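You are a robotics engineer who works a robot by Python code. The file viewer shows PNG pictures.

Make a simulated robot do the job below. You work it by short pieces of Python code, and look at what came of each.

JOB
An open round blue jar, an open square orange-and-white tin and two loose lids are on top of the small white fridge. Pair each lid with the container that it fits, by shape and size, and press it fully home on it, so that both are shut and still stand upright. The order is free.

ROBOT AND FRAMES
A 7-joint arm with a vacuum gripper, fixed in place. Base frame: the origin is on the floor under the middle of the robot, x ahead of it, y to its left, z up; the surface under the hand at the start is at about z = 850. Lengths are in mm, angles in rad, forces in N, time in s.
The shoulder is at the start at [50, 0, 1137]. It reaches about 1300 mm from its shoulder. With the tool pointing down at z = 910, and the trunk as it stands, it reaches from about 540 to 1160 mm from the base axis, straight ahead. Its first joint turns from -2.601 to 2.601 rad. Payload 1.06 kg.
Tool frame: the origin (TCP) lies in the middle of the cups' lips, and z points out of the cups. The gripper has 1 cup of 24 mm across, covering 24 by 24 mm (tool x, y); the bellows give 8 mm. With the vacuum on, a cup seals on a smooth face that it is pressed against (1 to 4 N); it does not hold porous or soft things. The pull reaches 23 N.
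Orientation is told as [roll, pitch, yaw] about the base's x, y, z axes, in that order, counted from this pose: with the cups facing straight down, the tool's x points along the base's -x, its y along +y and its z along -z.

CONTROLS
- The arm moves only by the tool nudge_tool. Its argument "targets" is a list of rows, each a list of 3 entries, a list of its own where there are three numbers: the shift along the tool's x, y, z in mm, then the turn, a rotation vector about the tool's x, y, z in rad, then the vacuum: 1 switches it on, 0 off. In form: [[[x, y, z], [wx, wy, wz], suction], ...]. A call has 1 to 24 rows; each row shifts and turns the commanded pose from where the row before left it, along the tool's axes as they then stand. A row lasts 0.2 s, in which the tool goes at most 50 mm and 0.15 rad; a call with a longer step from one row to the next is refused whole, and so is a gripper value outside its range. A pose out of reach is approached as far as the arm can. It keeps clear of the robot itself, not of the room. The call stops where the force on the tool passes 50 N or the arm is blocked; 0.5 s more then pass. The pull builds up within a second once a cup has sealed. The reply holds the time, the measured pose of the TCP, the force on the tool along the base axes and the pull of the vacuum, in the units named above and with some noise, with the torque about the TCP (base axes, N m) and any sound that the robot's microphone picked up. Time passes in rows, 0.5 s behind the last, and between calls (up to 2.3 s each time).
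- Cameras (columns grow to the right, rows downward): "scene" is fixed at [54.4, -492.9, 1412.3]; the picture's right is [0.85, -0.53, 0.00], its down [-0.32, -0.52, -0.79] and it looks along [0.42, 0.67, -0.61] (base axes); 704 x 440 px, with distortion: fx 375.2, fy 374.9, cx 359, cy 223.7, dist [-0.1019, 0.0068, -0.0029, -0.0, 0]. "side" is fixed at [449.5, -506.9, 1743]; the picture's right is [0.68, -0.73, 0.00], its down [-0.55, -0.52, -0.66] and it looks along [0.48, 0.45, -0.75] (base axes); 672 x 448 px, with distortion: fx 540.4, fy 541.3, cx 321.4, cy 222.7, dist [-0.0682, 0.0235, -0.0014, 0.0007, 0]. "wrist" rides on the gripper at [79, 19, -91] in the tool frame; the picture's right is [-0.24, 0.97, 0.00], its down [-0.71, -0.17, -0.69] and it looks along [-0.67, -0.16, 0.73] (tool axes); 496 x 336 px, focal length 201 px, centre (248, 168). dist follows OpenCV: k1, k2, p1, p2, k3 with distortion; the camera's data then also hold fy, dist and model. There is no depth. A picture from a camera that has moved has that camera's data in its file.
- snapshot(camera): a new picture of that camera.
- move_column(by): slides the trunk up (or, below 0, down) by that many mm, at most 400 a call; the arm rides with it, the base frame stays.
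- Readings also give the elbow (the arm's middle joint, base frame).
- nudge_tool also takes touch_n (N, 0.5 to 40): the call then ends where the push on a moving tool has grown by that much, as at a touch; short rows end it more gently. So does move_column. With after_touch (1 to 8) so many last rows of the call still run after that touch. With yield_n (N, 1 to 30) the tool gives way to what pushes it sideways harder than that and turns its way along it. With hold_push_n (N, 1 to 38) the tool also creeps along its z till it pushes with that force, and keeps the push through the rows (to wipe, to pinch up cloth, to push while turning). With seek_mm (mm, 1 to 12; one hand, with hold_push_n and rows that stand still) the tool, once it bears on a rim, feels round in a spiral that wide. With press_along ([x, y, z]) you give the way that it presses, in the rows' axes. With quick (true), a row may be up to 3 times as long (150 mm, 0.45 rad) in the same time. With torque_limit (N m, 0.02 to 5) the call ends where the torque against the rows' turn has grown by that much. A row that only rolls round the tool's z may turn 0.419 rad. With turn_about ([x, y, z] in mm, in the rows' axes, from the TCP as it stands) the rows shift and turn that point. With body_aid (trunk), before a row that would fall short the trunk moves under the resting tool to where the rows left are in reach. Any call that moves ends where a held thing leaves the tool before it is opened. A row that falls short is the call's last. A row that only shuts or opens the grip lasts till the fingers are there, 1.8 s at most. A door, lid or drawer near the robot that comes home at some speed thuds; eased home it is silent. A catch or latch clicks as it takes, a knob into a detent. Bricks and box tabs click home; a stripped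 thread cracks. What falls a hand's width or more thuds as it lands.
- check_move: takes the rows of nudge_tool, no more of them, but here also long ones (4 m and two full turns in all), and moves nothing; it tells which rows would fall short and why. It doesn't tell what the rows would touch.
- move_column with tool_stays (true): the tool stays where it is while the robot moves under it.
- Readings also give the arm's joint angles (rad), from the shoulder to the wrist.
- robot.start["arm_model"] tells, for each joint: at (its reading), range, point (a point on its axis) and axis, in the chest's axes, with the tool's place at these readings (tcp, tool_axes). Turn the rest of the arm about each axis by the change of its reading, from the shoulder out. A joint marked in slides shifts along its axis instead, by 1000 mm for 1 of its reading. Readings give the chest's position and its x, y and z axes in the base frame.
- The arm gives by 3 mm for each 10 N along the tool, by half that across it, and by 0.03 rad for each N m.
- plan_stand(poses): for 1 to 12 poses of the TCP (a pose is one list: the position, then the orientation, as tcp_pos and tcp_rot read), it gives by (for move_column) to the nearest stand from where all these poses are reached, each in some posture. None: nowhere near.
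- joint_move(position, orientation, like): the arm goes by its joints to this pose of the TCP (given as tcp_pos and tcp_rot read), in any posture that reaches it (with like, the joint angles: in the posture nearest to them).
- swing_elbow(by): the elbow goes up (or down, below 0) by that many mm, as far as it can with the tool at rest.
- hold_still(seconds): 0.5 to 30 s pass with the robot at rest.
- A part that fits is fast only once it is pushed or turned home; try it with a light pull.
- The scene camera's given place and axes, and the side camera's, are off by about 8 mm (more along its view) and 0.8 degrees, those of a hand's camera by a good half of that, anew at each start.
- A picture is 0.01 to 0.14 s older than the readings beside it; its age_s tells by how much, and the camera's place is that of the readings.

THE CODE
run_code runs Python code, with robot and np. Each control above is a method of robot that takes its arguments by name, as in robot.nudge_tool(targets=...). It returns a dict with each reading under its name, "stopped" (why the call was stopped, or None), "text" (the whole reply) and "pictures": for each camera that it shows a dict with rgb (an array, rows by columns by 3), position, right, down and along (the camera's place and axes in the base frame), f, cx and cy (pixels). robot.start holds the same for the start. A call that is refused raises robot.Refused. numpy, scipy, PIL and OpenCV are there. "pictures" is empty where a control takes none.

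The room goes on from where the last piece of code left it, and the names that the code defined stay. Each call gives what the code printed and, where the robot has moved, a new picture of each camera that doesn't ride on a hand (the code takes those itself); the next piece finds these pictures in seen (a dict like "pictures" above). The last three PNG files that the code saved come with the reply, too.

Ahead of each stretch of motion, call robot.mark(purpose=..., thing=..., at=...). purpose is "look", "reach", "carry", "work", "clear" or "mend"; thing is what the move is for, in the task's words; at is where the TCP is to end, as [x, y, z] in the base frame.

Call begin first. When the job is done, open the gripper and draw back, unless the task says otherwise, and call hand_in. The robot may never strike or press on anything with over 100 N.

Request:
begin()

```text
The code runs in /workdir/runs/start0.
t: 0.0
tcp_pos: [758.1, -67.5, 1172.6]
tcp_rot: [-0.001, 0.001, 0.001]
ft_force: [-0.1, 0.0, 0.2]
torque: [0.0, -0.01, -0.01]
pull: 0.0
joint angles: [0.094, 1.883, 0.134, 0.134, 0.0, -1.883, -0.094]
elbow: [663.7, -57.1, 1335.4]
trunk travel left (down, up): [-632.0, 78.0]
chest position: [0.3, -0.6, 1138.0]
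chest axes: [[1.0, 0.0, 0.0], [0.0, 1.0, 0.0], [0.0, 0.0, 1.0]]
at 0 s; pictures: scene, side
```

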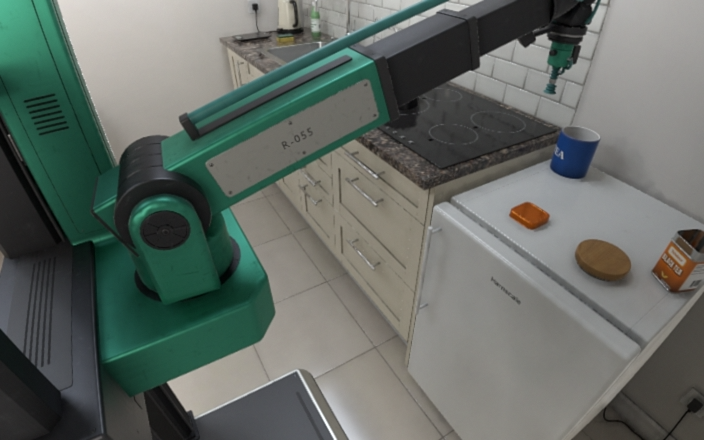

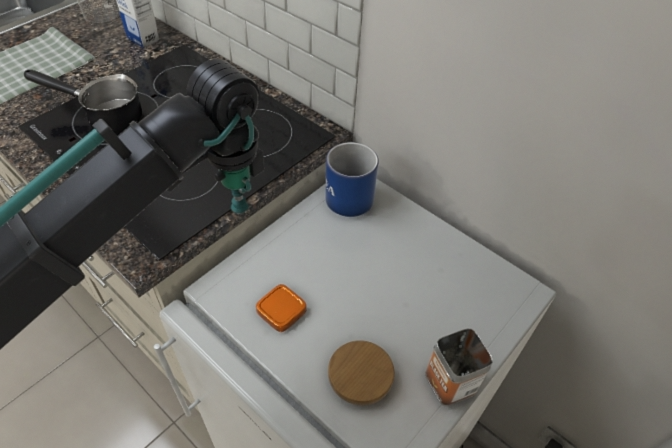

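```python
import cv2, json
from PIL import Image
print({k:v for k,v in robot.start.items() if k not in('pictures',)})
for c,p in robot.start['pictures'].items():
    print(c,{k:v for k,v in p.items() if k!='rgb'})
S={}
for c in ['scene','side','wrist']:
    r=robot.snapshot(camera=c)
    S[c]=r['pictures'][c]
    print(c,{k:v for k,v in S[c].items() if k!='rgb'})
def crop(img,box,s,name):
    x0,y0,x1,y1=box
    im=cv2.resize(np.ascontiguousarray(img[y0:y1,x0:x1]),None,fx=s,fy=s,interpolation=cv2.INTER_CUBIC)
    Image.fromarray(im).save(name)
crop(S['side']['rgb'],(230,120,530,420),4,'a.png')
crop(S['scene']['rgb'],(484,110,704,310),5,'b.png')
crop(S['wrist']['rgb'],(0,0,496,336),2,'c.png')
```

```text
{'stopped': None, 'text': 't: 0.0\ntcp_pos: [758.1, -67.5, 1172.6]\ntcp_rot: [-0.001, 0.001, 0.001]\nft_force: [-0.1, 0.0, 0.2]\ntorque: [0.0, -0.01, -0.01]\npull: 0.0\njoint angles: [0.094, 1.883, 0.134, 0.134, 0.0, -1.883, -0.094]\nelbow: [663.7, -57.1, 1335.4]\ntrunk travel left (down, up): [-632.0, 78.0]\nchest position: [0.3, -0.6, 1138.0]\nchest axes: [[1.0, 0.0, 0.0], [0.0, 1.0, 0.0], [0.0, 0.0, 1.0]]', 't': 0.0, 'tcp_pos': [758.1, -67.5, 1172.6], 'tcp_rot': [-0.001, 0.001, 0.001], 'ft_force': [-0.1, 0.0, 0.2], 'torque': [0.0, -0.01, -0.01], 'pull': 0.0, 'joint angles': [0.094, 1.883, 0.134, 0.134, 0.0, -1.883, -0.094], 'elbow': [663.7, -57.1, 1335.4], 'trunk travel left (down, up)': [-632.0, 78.0], 'chest position': [0.3, -0.6, 1138.0], 'chest axes': [[1.0, 0.0, 0.0], [0.0, 1.0, 0.0], [0.0, 0.0, 1.0]], 'arm_model': {'at': [0.09477, 1.88269, 0.13387, 0.13387, 0.0, -1.88269, -0.09477], 'range': [[-2.56563, 2.56563], [0.66323, 2.40855], [0.0, 0.31416], [0.0, 0.31416], [-2.86234, 2.86234], [-2.00713, 2.00713], [-3.00197, 3.00197]], 'point': [[50.0, 0.0, -129.9], [50.0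, 0.0, 0.1], [518.0, -44.5, 151.6], [663.9, -58.4, 198.9], [663.9, -58.4, 198.9], [758.6, -67.4, 229.6], [758.6, -67.4, 164.6]], 'axis': [[0.0, 0.0, -1.0], [-0.0947, -0.9955, 0.0], [0.9475, -0.0901, 0.3068], [0.9475, -0.0901, 0.3068], [0.9475, -0.0901, 0.3068], [-0.0947, -0.9955, 0.0], [0.0, 0.0, -1.0]], 'slides': [False, False, True, True, False, False, False], 'tcp': [758.6, -67.4, 36.6], 'tool_axes': [[-1.0, 0.0, 0.0], [0.0, 1.0, 0.0], [0.0, 0.0, -1.0]]}}
scene {'position': array([  54.4, -492.9, 1412.3]), 'right': array([ 0.8485, -0.5293,  0.    ]), 'down': array([-0.3221, -0.5164, -0.7935]), 'along': array([ 0.42  ,  0.6732, -0.6086]), 'f': 375.2, 'cx': 359.0, 'cy': 223.7, 'fy': 374.9, 'dist': array([-0.1019,  0.0068, -0.0029, -0.    ,  0.    ]), 'model': 'radial', 'age_s': 0.05}
wrist {'position': array([ 679.6,  -49.6, 1262.4]), 'right': array([2.341e-01, 9.722e-01, 5.000e-04]), 'down': array([ 0.7087, -0.1711,  0.6845]), 'along': array([ 0.6655, -0.1599, -0.729 ]), 'f': 201.1, 'cx': 248.0, 'cy': 168.0, 'age_s': 0.032}
side {'position': array([ 449.5, -506.9, 1743. ]), 'right': array([ 0.6839, -0.7295,  0.    ]), 'down': array([-0.5507, -0.5163, -0.6558]), 'along': array([ 0.4785,  0.4486, -0.7549]), 'f': 540.4, 'cx': 321.4, 'cy': 222.7, 'fy': 541.3, 'dist': array([-0.0682,  0.0235, -0.0014,  0.0007,  0.    ]), 'model': 'radial', 'age_s': 0.055}
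scene {'position': array([  54.4, -492.9, 1412.3]), 'right': array([ 0.8485, -0.5293,  0.    ]), 'down': array([-0.3221, -0.5164, -0.7935]), 'along': array([ 0.42  ,  0.6732, -0.6086]), 'f': 375.2, 'cx': 359.0, 'cy': 223.7, 'fy': 374.9, 'dist': array([-0.1019,  0.0068, -0.0029, -0.    ,  0.    ]), 'model': 'radial', 'age_s': 0.05}
side {'position': array([ 449.5, -506.9, 1743. ]), 'right': array([ 0.6839, -0.7295,  0.    ]), 'down': array([-0.5507, -0.5163, -0.6558]), 'along': array([ 0.4785,  0.4486, -0.7549]), 'f': 540.4, 'cx': 321.4, 'cy': 222.7, 'fy': 541.3, 'dist': array([-0.0682,  0.0235, -0.0014,  0.0007,  0.    ]), 'model': 'radial', 'age_s': 0.055}
wrist {'position': array([ 679.6,  -49.6, 1262.4]), 'right': array([2.341e-01, 9.722e-01, 5.000e-04]), 'down': array([ 0.7087, -0.1711,  0.6845]), 'along': array([ 0.6655, -0.1599, -0.729 ]), 'f': 201.1, 'cx': 248.0, 'cy': 168.0, 'age_s': 0.032}
at 0 s; pictures: a.png, b.png, c.png
```

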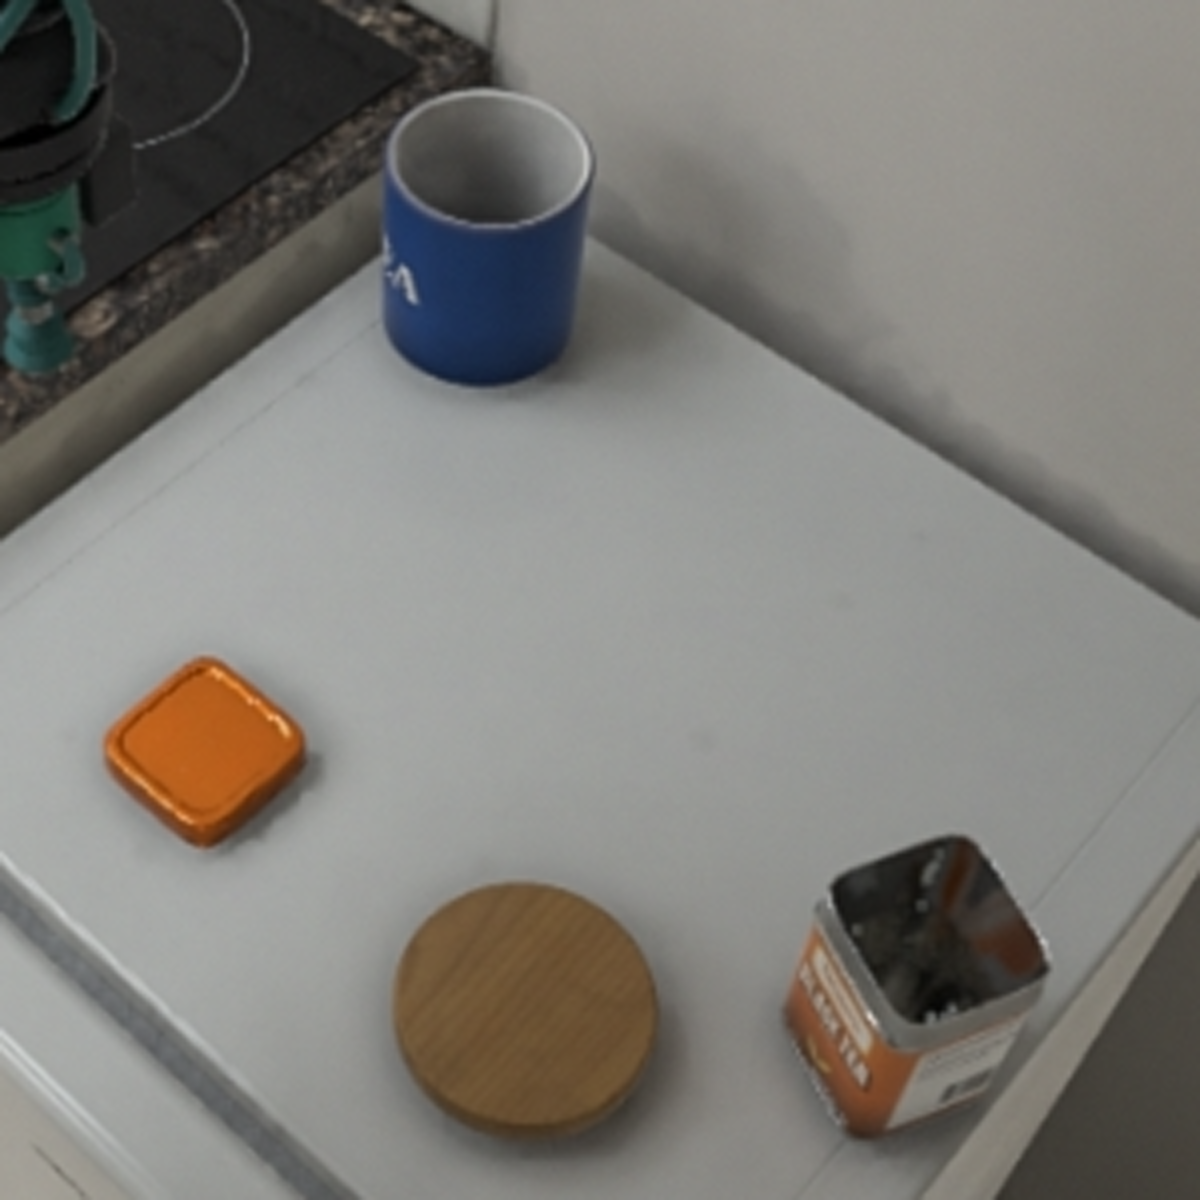

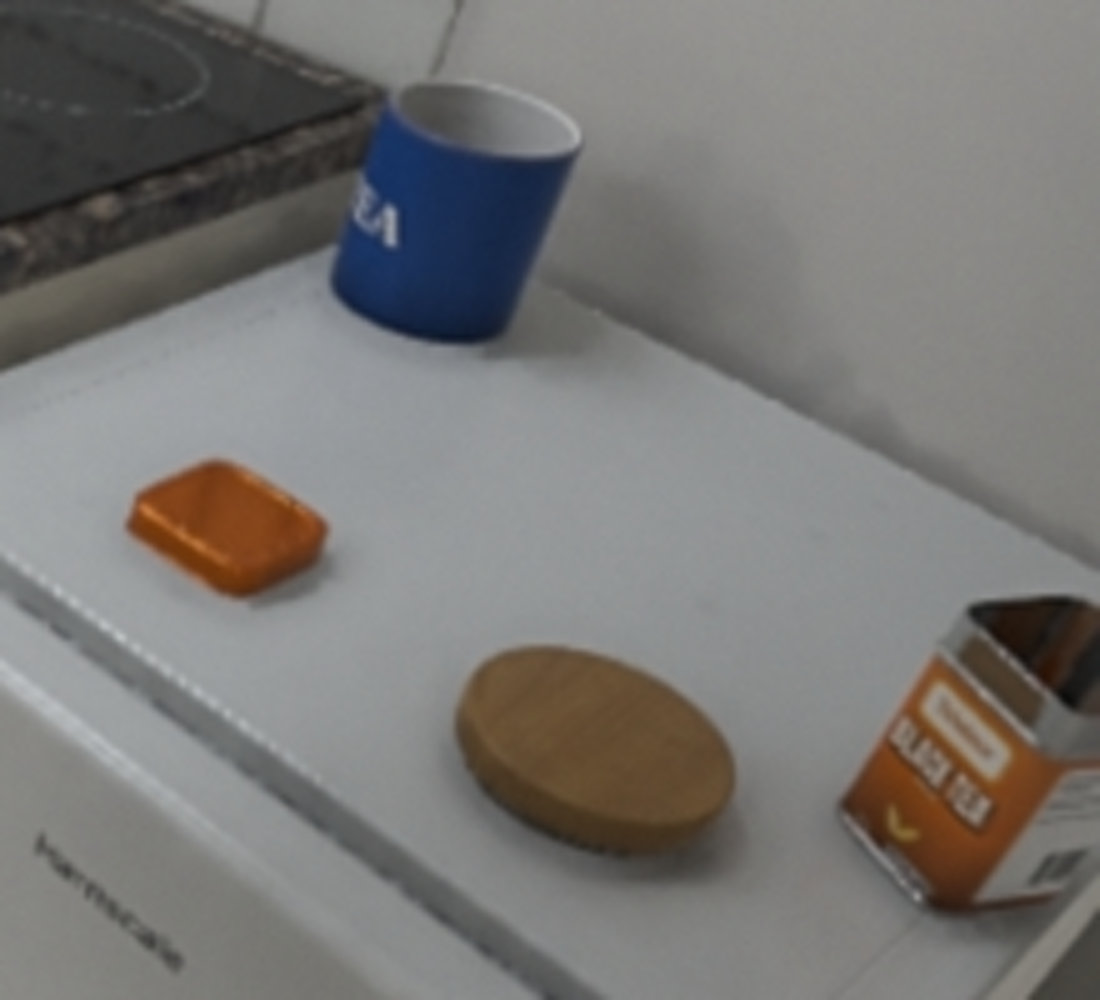

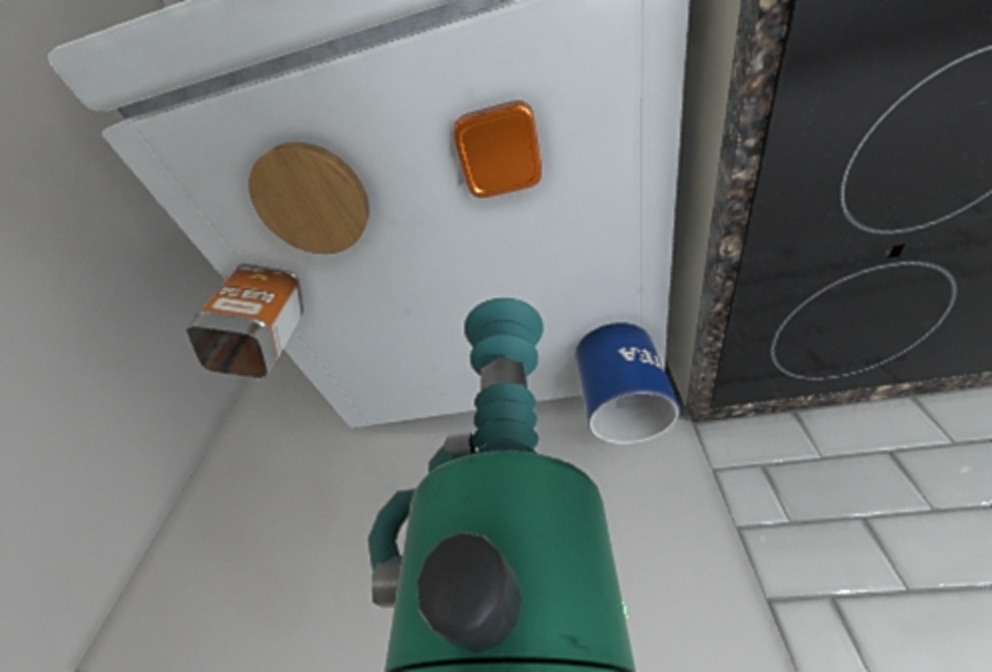

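```python
from scipy.spatial.transform import Rotation as Rot
from scipy.optimize import least_squares
def avgsnap(c,n=8):
    ims=[];ps=[]
    for i in range(n):
        r=robot.snapshot(camera=c);p=r['pictures'][c];ims.append(p['rgb'].astype(np.float32));ps.append(p)
    q=dict(ps[-1]);q['f32']=np.mean(ims,0);q['rgb']=np.clip(q['f32']+.5,0,255).astype(np.uint8)
    for k in['position','right','down','along']:
        q[k]=np.mean([p[k] for p in ps],0)
    q['std']=float(np.std(ims,0).mean()); q['pstd']=np.std([p['position'] for p in ps],0)
    q['r']={k:v for k,v in r.items() if k!='pictures'}
    return q
A0={c:avgsnap(c) for c in ['scene','side','wrist']}
for c in A0: print(c,A0[c]['std'],A0[c]['pstd'],A0[c]['position'])
print(A0['wrist']['r'])
def camR(p):
    R=np.array([p['right'],p['down'],p['along']],float)
    u,s,vt=np.linalg.svd(R);return u@vt
def proj(p,X):
    X=np.atleast_2d(X).astype(float);R=camR(p)
    Y=(X-p['position'])@R.T
    x=Y[:,0]/Y[:,2];y=Y[:,1]/Y[:,2]
    if 'dist' in p:
        k1,k2,p1,p2,k3=p['dist'];r2=x*x+y*y;d=1+k1*r2+k2*r2**2+k3*r2**3
        x,y=x*d+2*p1*x*y+p2*(r2+2*x*x),y*d+p1*(r2+2*y*y)+2*p2*x*y
    return np.c_[p['f']*x+p['cx'],p.get('fy',p['f'])*y+p['cy']]
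def ray(p,uv):
    uv=np.atleast_2d(uv).astype(float)
    K=np.array([[p['f'],0,p['cx']],[0,p.get('fy',p['f']),p['cy']],[0,0,1]])
    n=cv2.undistortPointsIter(uv.reshape(-1,1,2),K,np.array(p.get('dist',np.zeros(5)),float),None,None,(3,50,1e-10)).reshape(-1,2)
    d=np.c_[n,np.ones(len(n))]@camR(p)
    return d/np.linalg.norm(d,axis=1)[:,None]
def onz(p,uv,z):
    d=ray(p,uv);t=(z-p['position'][2])/d[:,2]
    return p['position']+d*t[:,None]
def tri(obs):
    A=np.zeros((3,3));b=np.zeros(3)
    for p,uv in obs:
        d=ray(p,uv)[0];M=np.eye(3)-np.outer(d,d);A+=M;b+=M@p['position']
    X=np.linalg.solve(A,b)
    return X,[np.round(proj(p,X)[0]-uv,1) for p,uv in obs]
sd=lambda x,y:np.array([230+(x+.5)/4-.5,120+(y+.5)/4-.5])
sc=lambda x,y:np.array([484+(x+.5)/5-.5,110+(y+.5)/5-.5])
wr=lambda x,y:np.array([(x+.5)/2-.5,(y+.5)/2-.5])
pts={'jar':(sd(491,157),sc(486,119),wr(634,417)),'olid':(sd(205,738),sc(230,512),wr(498,148)),'wlid':(sd(526,1003),sc(598,737),wr(307,198)),'tin':(sd(940,930),sc(1070,655),wr(226,352))}
for k,v in pts.items():
    print(k,tri([(A0['side'],v[0]),(A0['scene'],v[1]),(A0['wrist'],v[2])]))
print(proj(A0['wrist'],[758.1,-67.5,1172.6]),proj(A0['side'],[758.1,-67.5,1172.6]),proj(A0['scene'],[758.1,-67.5,1172.6]))
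crop(A0['wrist']['rgb'],(80,40,360,240),4,'c.png')
crop(A0['side']['rgb'],(410,315,510,415),10,'a.png')
crop(A0['side']['rgb'],(245,270,320,345),12,'b.png')
```

```text
scene 0.690449595451355 [7.10542736e-15 5.68434189e-14 2.27373675e-13] [  54.4 -492.9 1412.3]
side 0.6904124021530151 [0.00000000e+00 5.68434189e-14 0.00000000e+00] [ 449.5 -506.9 1743. ]
wrist 4.185977935791016 [0.00000000e+00 7.10542736e-15 2.27373675e-13] [ 679.6  -49.6 1262.4]
{'stopped': None, 'text': 'taken', 'taken': ''}
jar (array([1101.68536475,    8.72659201,  987.32301739]), [array([2.9, 0.8]), array([-5.3, -0.1]), array([-2.6,  2.7])])
olid (array([801.18377878, -81.14080153, 880.47497007]), [array([ 3.1, -0.1]), array([-3.6, -1. ]), array([-2.1,  0.5])])
wlid (array([ 804.39995984, -278.38853563,  877.1457298 ]), [array([4.4, 0.1]), array([-5.6, -0.8]), array([-2.4,  0.9])])
tin (array([ 906.31754123, -403.00360214,  963.60344009]), [array([ 5.3, -0.1]), array([-5.7, -0.6]), array([-2.2,  0.1])])
[[249.55277273 163.37636174]] [[245.2091187  206.84854099]] [[543.78174287  96.11771965]]
at 0 s; pictures: c.png, a.png, b.png
```

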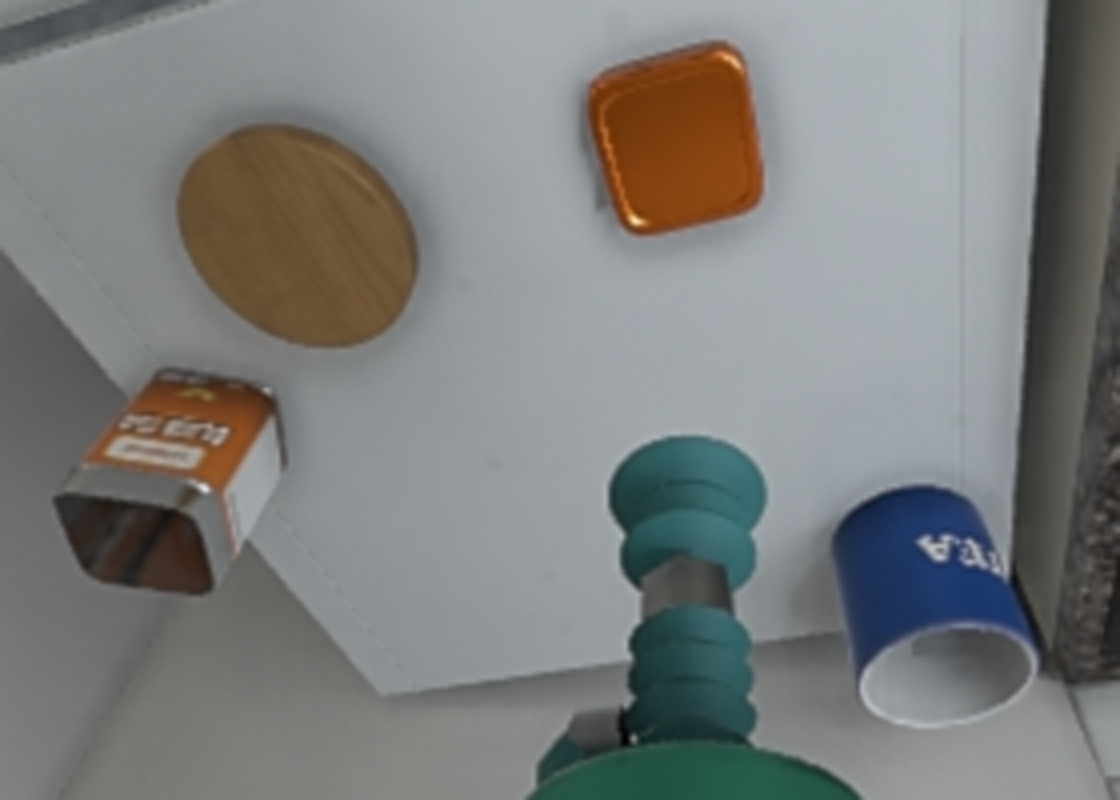

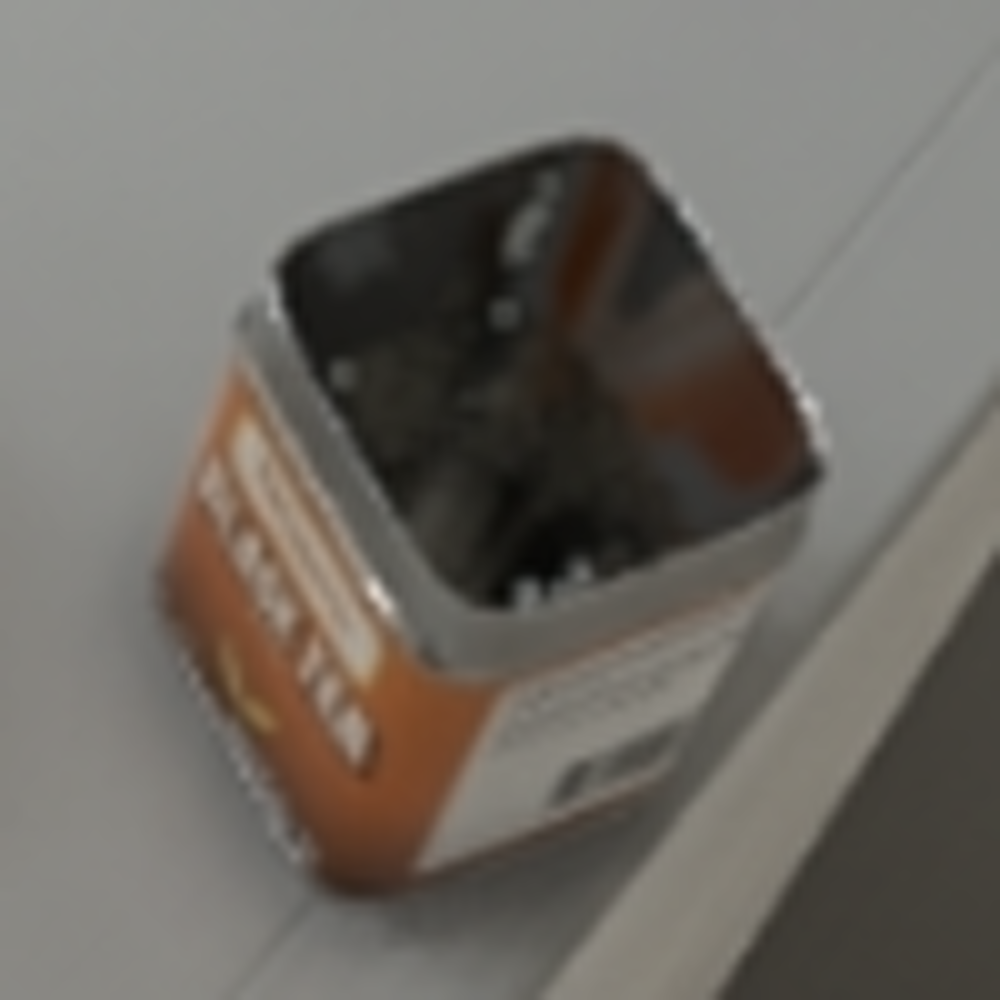

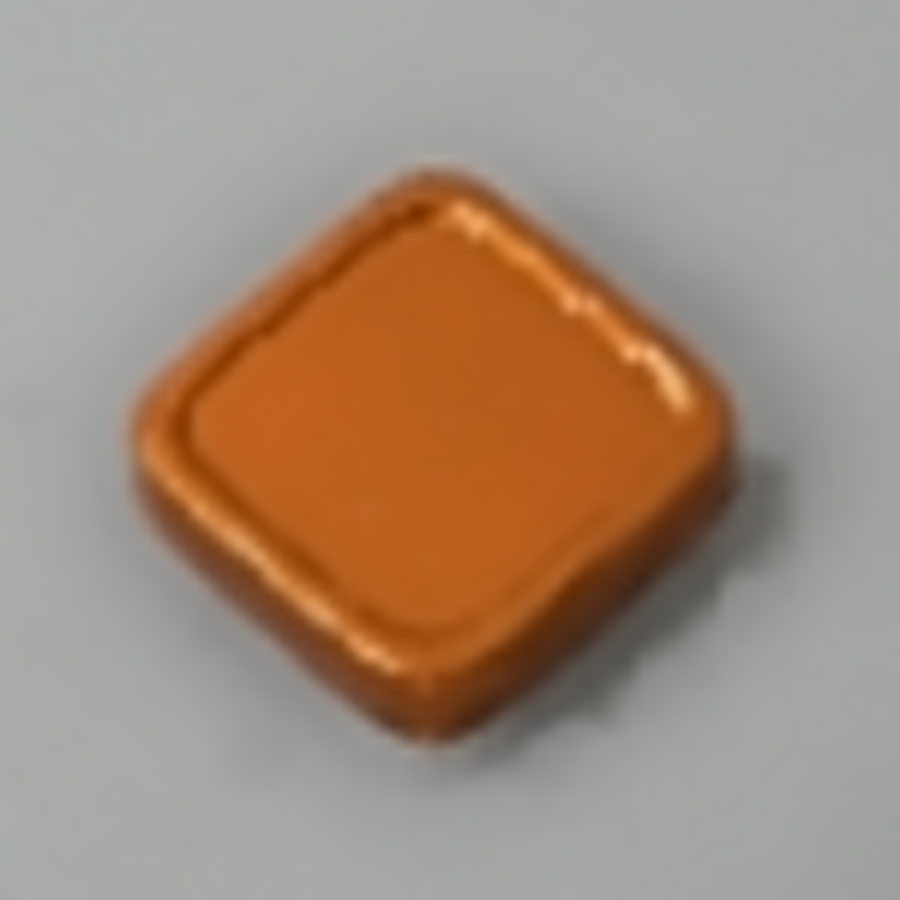

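```python
crop(A0['side']['rgb'],(215,160,275,220),15,'a.png')
crop(A0['scene']['rgb'],(525,45,585,105),15,'b.png')
crop(A0['wrist']['rgb'],(215,135,290,210),12,'c.png')
```

```text
at 0 s; pictures: a.png, b.png, c.png
```

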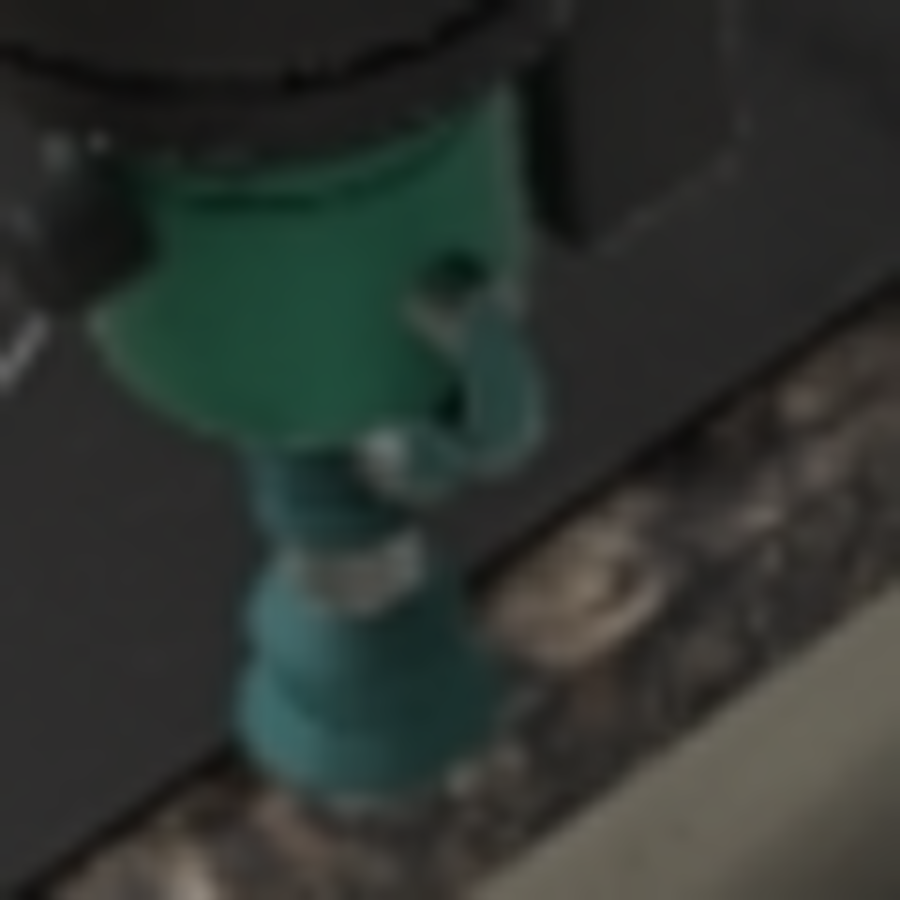

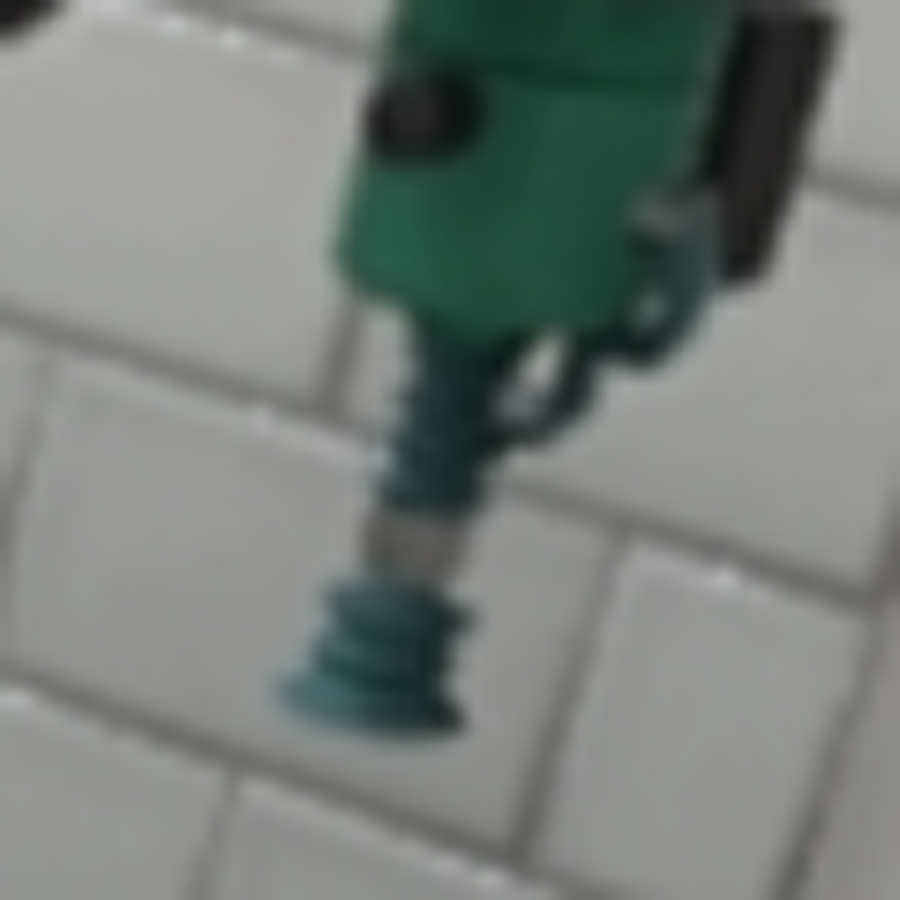

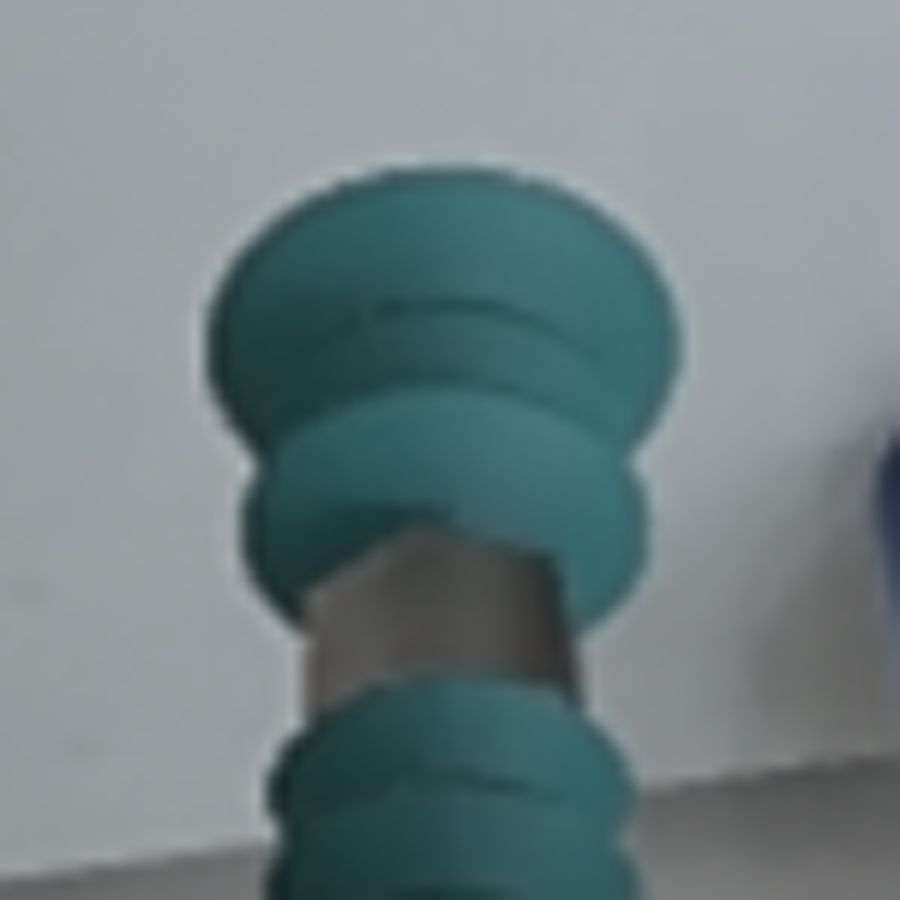

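```python
def corr(p,d):
    # d: 3 shift (camera axes), 3 rotvec (camera axes)
    q=dict(p);R=camR(p)
    q['position']=p['position']+np.asarray(d[:3])@R
    R2=Rot.from_rotvec(d[3:6]).as_matrix().T@R
    q['right'],q['down'],q['along']=R2
    return q
w4=lambda x,y:np.array([80+(x+.5)/4-.5,40+(y+.5)/4-.5])
PO={'jar':dict(side=sd(491,157),scene=sc(486,119),wrist=w4(948,674)),
 'olid':dict(side=sd(205,738),scene=sc(230,512),wrist=w4(677,140)),
 'wlid':dict(side=sd(526,1003),scene=sc(598,737),wrist=w4(293,241)),
 'tin':dict(side=np.array([464.3,351.8]),wrist=w4(135,544)),
 's1':dict(side=sd(705,738),scene=sc(708,602),wrist=w4(493,463)),
 's2':dict(side=sd(845,603),wrist=w4(550,577)),
 'fc':dict(side=np.array([555.5,293]),wrist=w4(384,696)),
 'nl':dict(side=np.array([184.5,290]),scene=np.array([451,197.])),
}
names=list(PO)
T0=np.array([758.3,-67.8,1172.3])
def res(x):
    C={c:corr(A0[c],x[6*i:6*i+6]) for i,c in enumerate(['side','scene','wrist'])}
    r=[]
    for i,s in enumerate([1,1,.55]):
        r+=list(x[6*i:6*i+3]/(s*np.array([5,5,8])))+list(x[6*i+3:6*i+6]/(s*0.009))
    for j,n in enumerate(names):
        for c,uv in PO[n].items(): r+=list((proj(C[c],x[18+3*j:21+3*j])[0]-uv)/0.6)
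    for c,uv in dict(side=(239.2,206.2),scene=(549.3,91.7),wrist=(251.5,164.2)).items():
        r+=list((proj(C[c],T0)[0]-uv)/(1.2 if c=='wrist' else .6))
    return np.array(r)
x0=np.r_[np.zeros(18),np.concatenate([tri([(A0[c],uv) for c,uv in PO[n].items()])[0] for n in names])]
s=least_squares(res,x0,x_scale='jac');print(s.cost,np.round(s.fun,1))
cov=np.linalg.inv(s.jac.T@s.jac);sg=np.sqrt(np.diag(cov))
np.set_printoptions(suppress=True,precision=4,linewidth=160)
print(s.x[:18].reshape(3,6))
for j,n in enumerate(names):print(n,s.x[18+3*j:21+3*j].round(1),sg[18+3*j:21+3*j].round(1))
X0=s.x.copy()
C={c:corr(A0[c],X0[6*i:6*i+6]) for i,c in enumerate(['side','scene','wrist'])}
def ortho(p,cx,cy,z,half,s):
    n=int(2*half*s);g=(np.arange(n)+.5)/s-half
    V,U=np.meshgrid(g,g,indexing='ij')
    X=np.c_[cx-V.ravel(),cy-U.ravel(),np.full(n*n,z)]
    uv=proj(p,X).astype(np.float32).reshape(n,n,2)
    return cv2.remap(p['rgb'],uv[...,0],uv[...,1],cv2.INTER_CUBIC)
rows=[]
for c in ['side','wrist','scene']:
    rows.append(np.hstack([ortho(C[c],*X0[18+3*j:21+3*j],65,3) for j in range(4)]))
Image.fromarray(np.vstack(rows)).save('a.png')
```

```text
7.818110142529182 [ 0.7 -0.1 -0.7 -0.2  0.8 -0.3  0.3  0.3  0.8 -0.9 -1.  -0.5 -0.4 -0.1
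  0.2 -0.  -0.4  0.9  0.5  0.9 -0.8 -0.2  0.4  0.9 -0.4  0.4  0.5 -0.
  0.3  0.3 -0.2  0.3 -0.4  0.  -0.1  0.6 -0.1  0.2  0.1  0.3  0.1 -0.2
 -0.2  0.  -0.2 -0.1  0.1 -0.5 -0.3 -0.6  0.2 -0.8 -0.7 -1.3 -0.5 -0.3
  0.6  0.6  0.4 -0.2  0.2 -0.3 -0.1 -0.5]
[[ 3.7035 -0.4496 -5.7116 -0.002   0.0074 -0.0031]
 [ 1.505   1.5132  6.4749 -0.0084 -0.0086 -0.0045]
 [-1.1055 -0.2276  1.0497 -0.0002 -0.0022  0.0047]]
jar [1121.7   16.2  968.7] [5.5 2.6 4.1]
olid [808.4 -79.5 864.2] [2.2 1.6 3.6]
wlid [ 808.4 -281.2  868.1] [2.4 2.  3.5]
tin [ 911.1 -406.   956.2] [3.1 2.7 3.6]
s1 [ 984.2 -249.1  846.7] [3.7 2.  4.2]
s2 [1100.9 -251.6  844.3] [5.1 2.3 5.3]
fc [1217.9 -454.5  840. ] [6.7 3.5 6. ]
nl [707.8  96.3 842.1] [3.  3.7 5.2]
at 0 s; pictures: a.png
```

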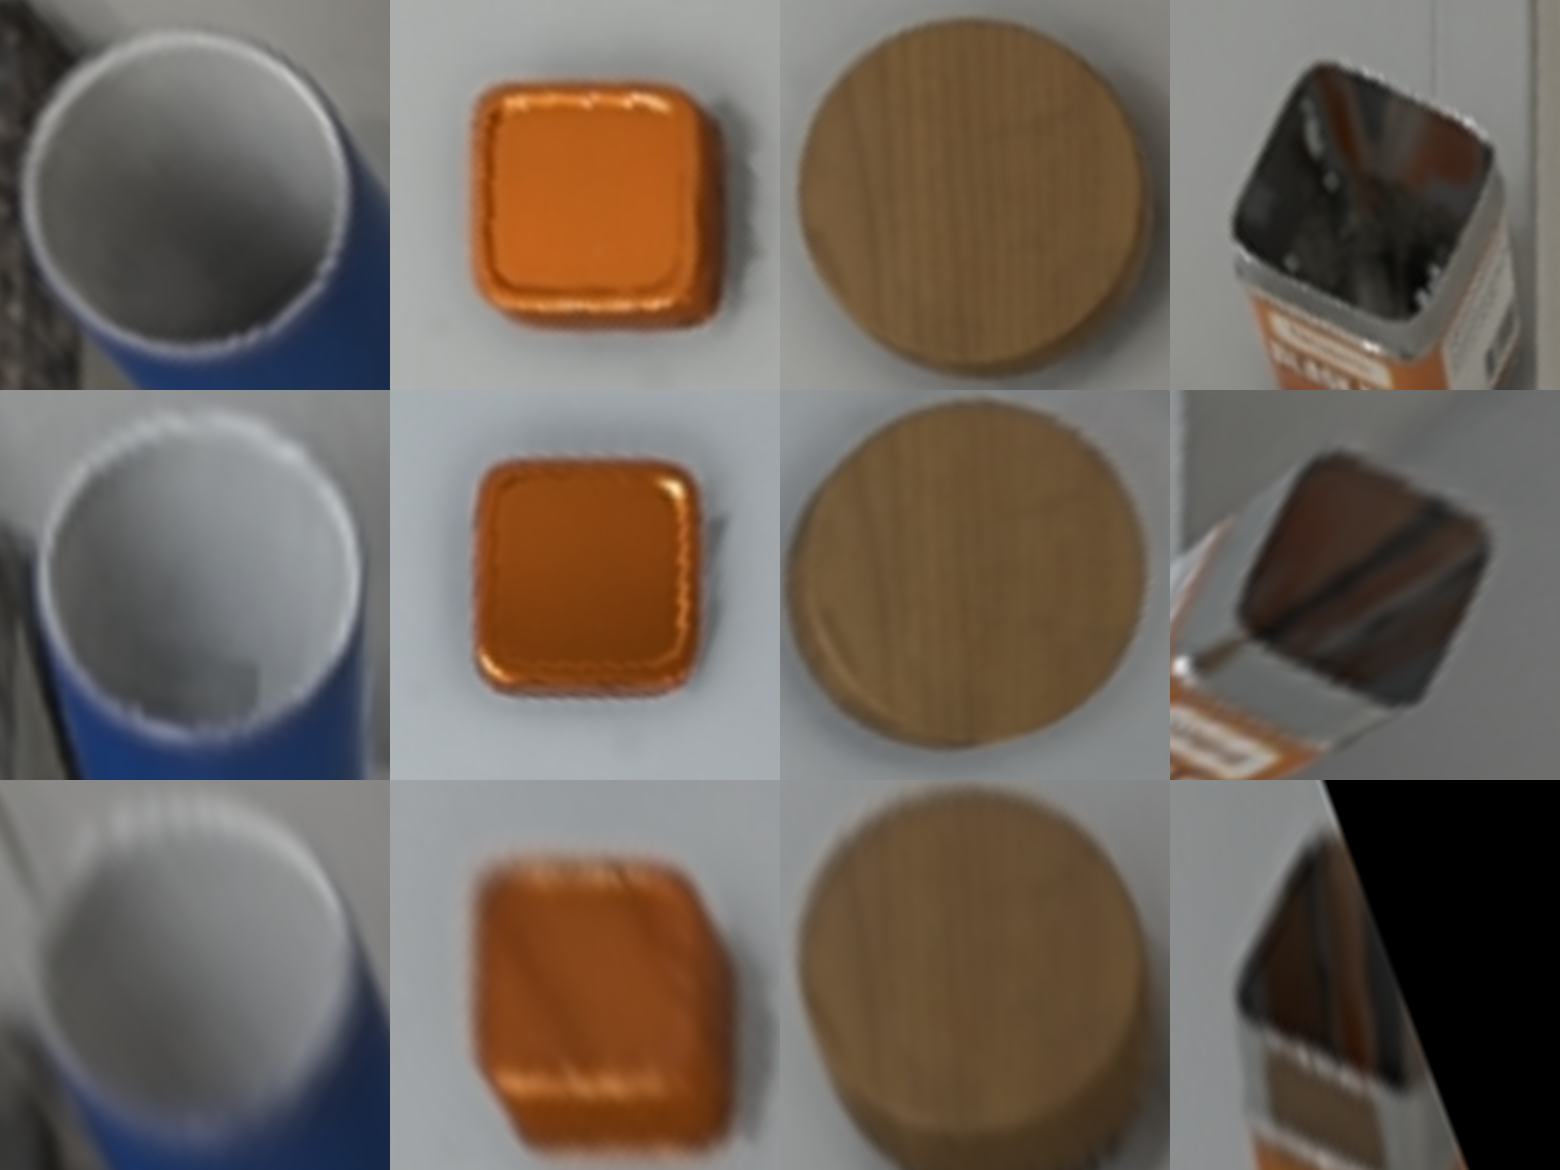

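```python
D0=np.diag([-1.,1,-1])
def toolR(rpy): return Rot.from_euler('xyz',rpy).as_matrix()@D0
def rows_from(poses,P,R,vac):
    rows=[]
    for Pn,Rn in poses:
        rows.append([[float(v) for v in R.T@(Pn-P)],[float(v) for v in Rot.from_matrix(R.T@Rn).as_rotvec()],vac]);P,R=Pn,Rn
    return rows
def smooth(ctrl,rpy0,rpy1,vac,n):
    # Bezier path with eased speed
    ctrl=np.array(ctrl,float);u=np.linspace(0,1,400)
    from scipy.special import comb
    m=len(ctrl)-1
    B=sum(comb(m,i)*(u**i*(1-u)**(m-i))[:,None]*ctrl[i] for i in range(m+1))
    L=np.r_[0,np.cumsum(np.linalg.norm(np.diff(B,axis=0),axis=1))]
    t=np.arange(1,n+1)/n;e=(1-np.cos(np.pi*t))/2
    ps=[(np.array([np.interp(a*L[-1],L,B[:,k]) for k in range(3)]),toolR(np.array(rpy0)*(1-a)+np.array(rpy1)*a)) for a in e]
    return rows_from(ps,ctrl[0],toolR(rpy0),vac),ps
print(robot.plan_stand(poses=[[808,-80,860,0,0,0],[911,-406,950,0,0,-.43],[808,-281,865,0,0,-.43],[1122,16,975,0,0,0],[1122,16,1060,0,0,0]]))
P0=np.array([758.4,-67.8,1172.5])
rows,ps=smooth([P0,[800,-78,1080],[808,-79.5,1000],[808,-79.5,925]],[0,0,0],[0,0,0],0,10)
print(robot.check_move(targets=rows)['text'])
robot.mark(purpose='reach',thing='square orange lid',at=[808,-79.5,866])
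r=robot.nudge_tool(targets=rows);print(r['text'],list(r['pictures']))
R1=r
A1={c:avgsnap(c) for c in ['scene','side','wrist']}
print(A1['wrist']['position'],camR(A1['wrist']))
crop(A1['wrist']['rgb'],(0,0,496,336),3,'c.png')
crop(A1['side']['rgb'],(230,230,330,340),8,'a.png')
crop(A1['scene']['rgb'],(490,140,590,240),8,'b.png')
```

```text
{'stopped': None, 'text': 'by: None', 'by': None, 'pictures': {}}
every row is in reach
t: 2.4
tcp_pos: [809.3, -79.0, 926.4]
tcp_rot: [-0.001, 0.001, 0.001]
ft_force: [-0.6, 0.6, -0.5]
torque: [0.01, 0.03, -0.03]
pull: 0.0
joint angles: [0.105, 1.546, 0.141, 0.141, 0.0, -1.546, -0.105]
elbow: [710.1, -70.2, 1123.3]
joints allow a turn about the tool's z of: [2.967, -2.793]
trunk travel left (down, up): [-632.0, 78.0]
chest position: [0.3, -0.6, 1138.0]
chest axes: [[1.0, 0.0, 0.0], [0.0, 1.0, 0.0], [0.0, 0.0, 1.0]] []
[ 729.8  -60.6 1015.1] [[ 0.2364  0.9717  0.0008]
 [ 0.7077 -0.1727  0.6851]
 [ 0.6658 -0.1614 -0.7285]]
at 2 s; pictures: scene, side, c.png, a.png, b.png
```

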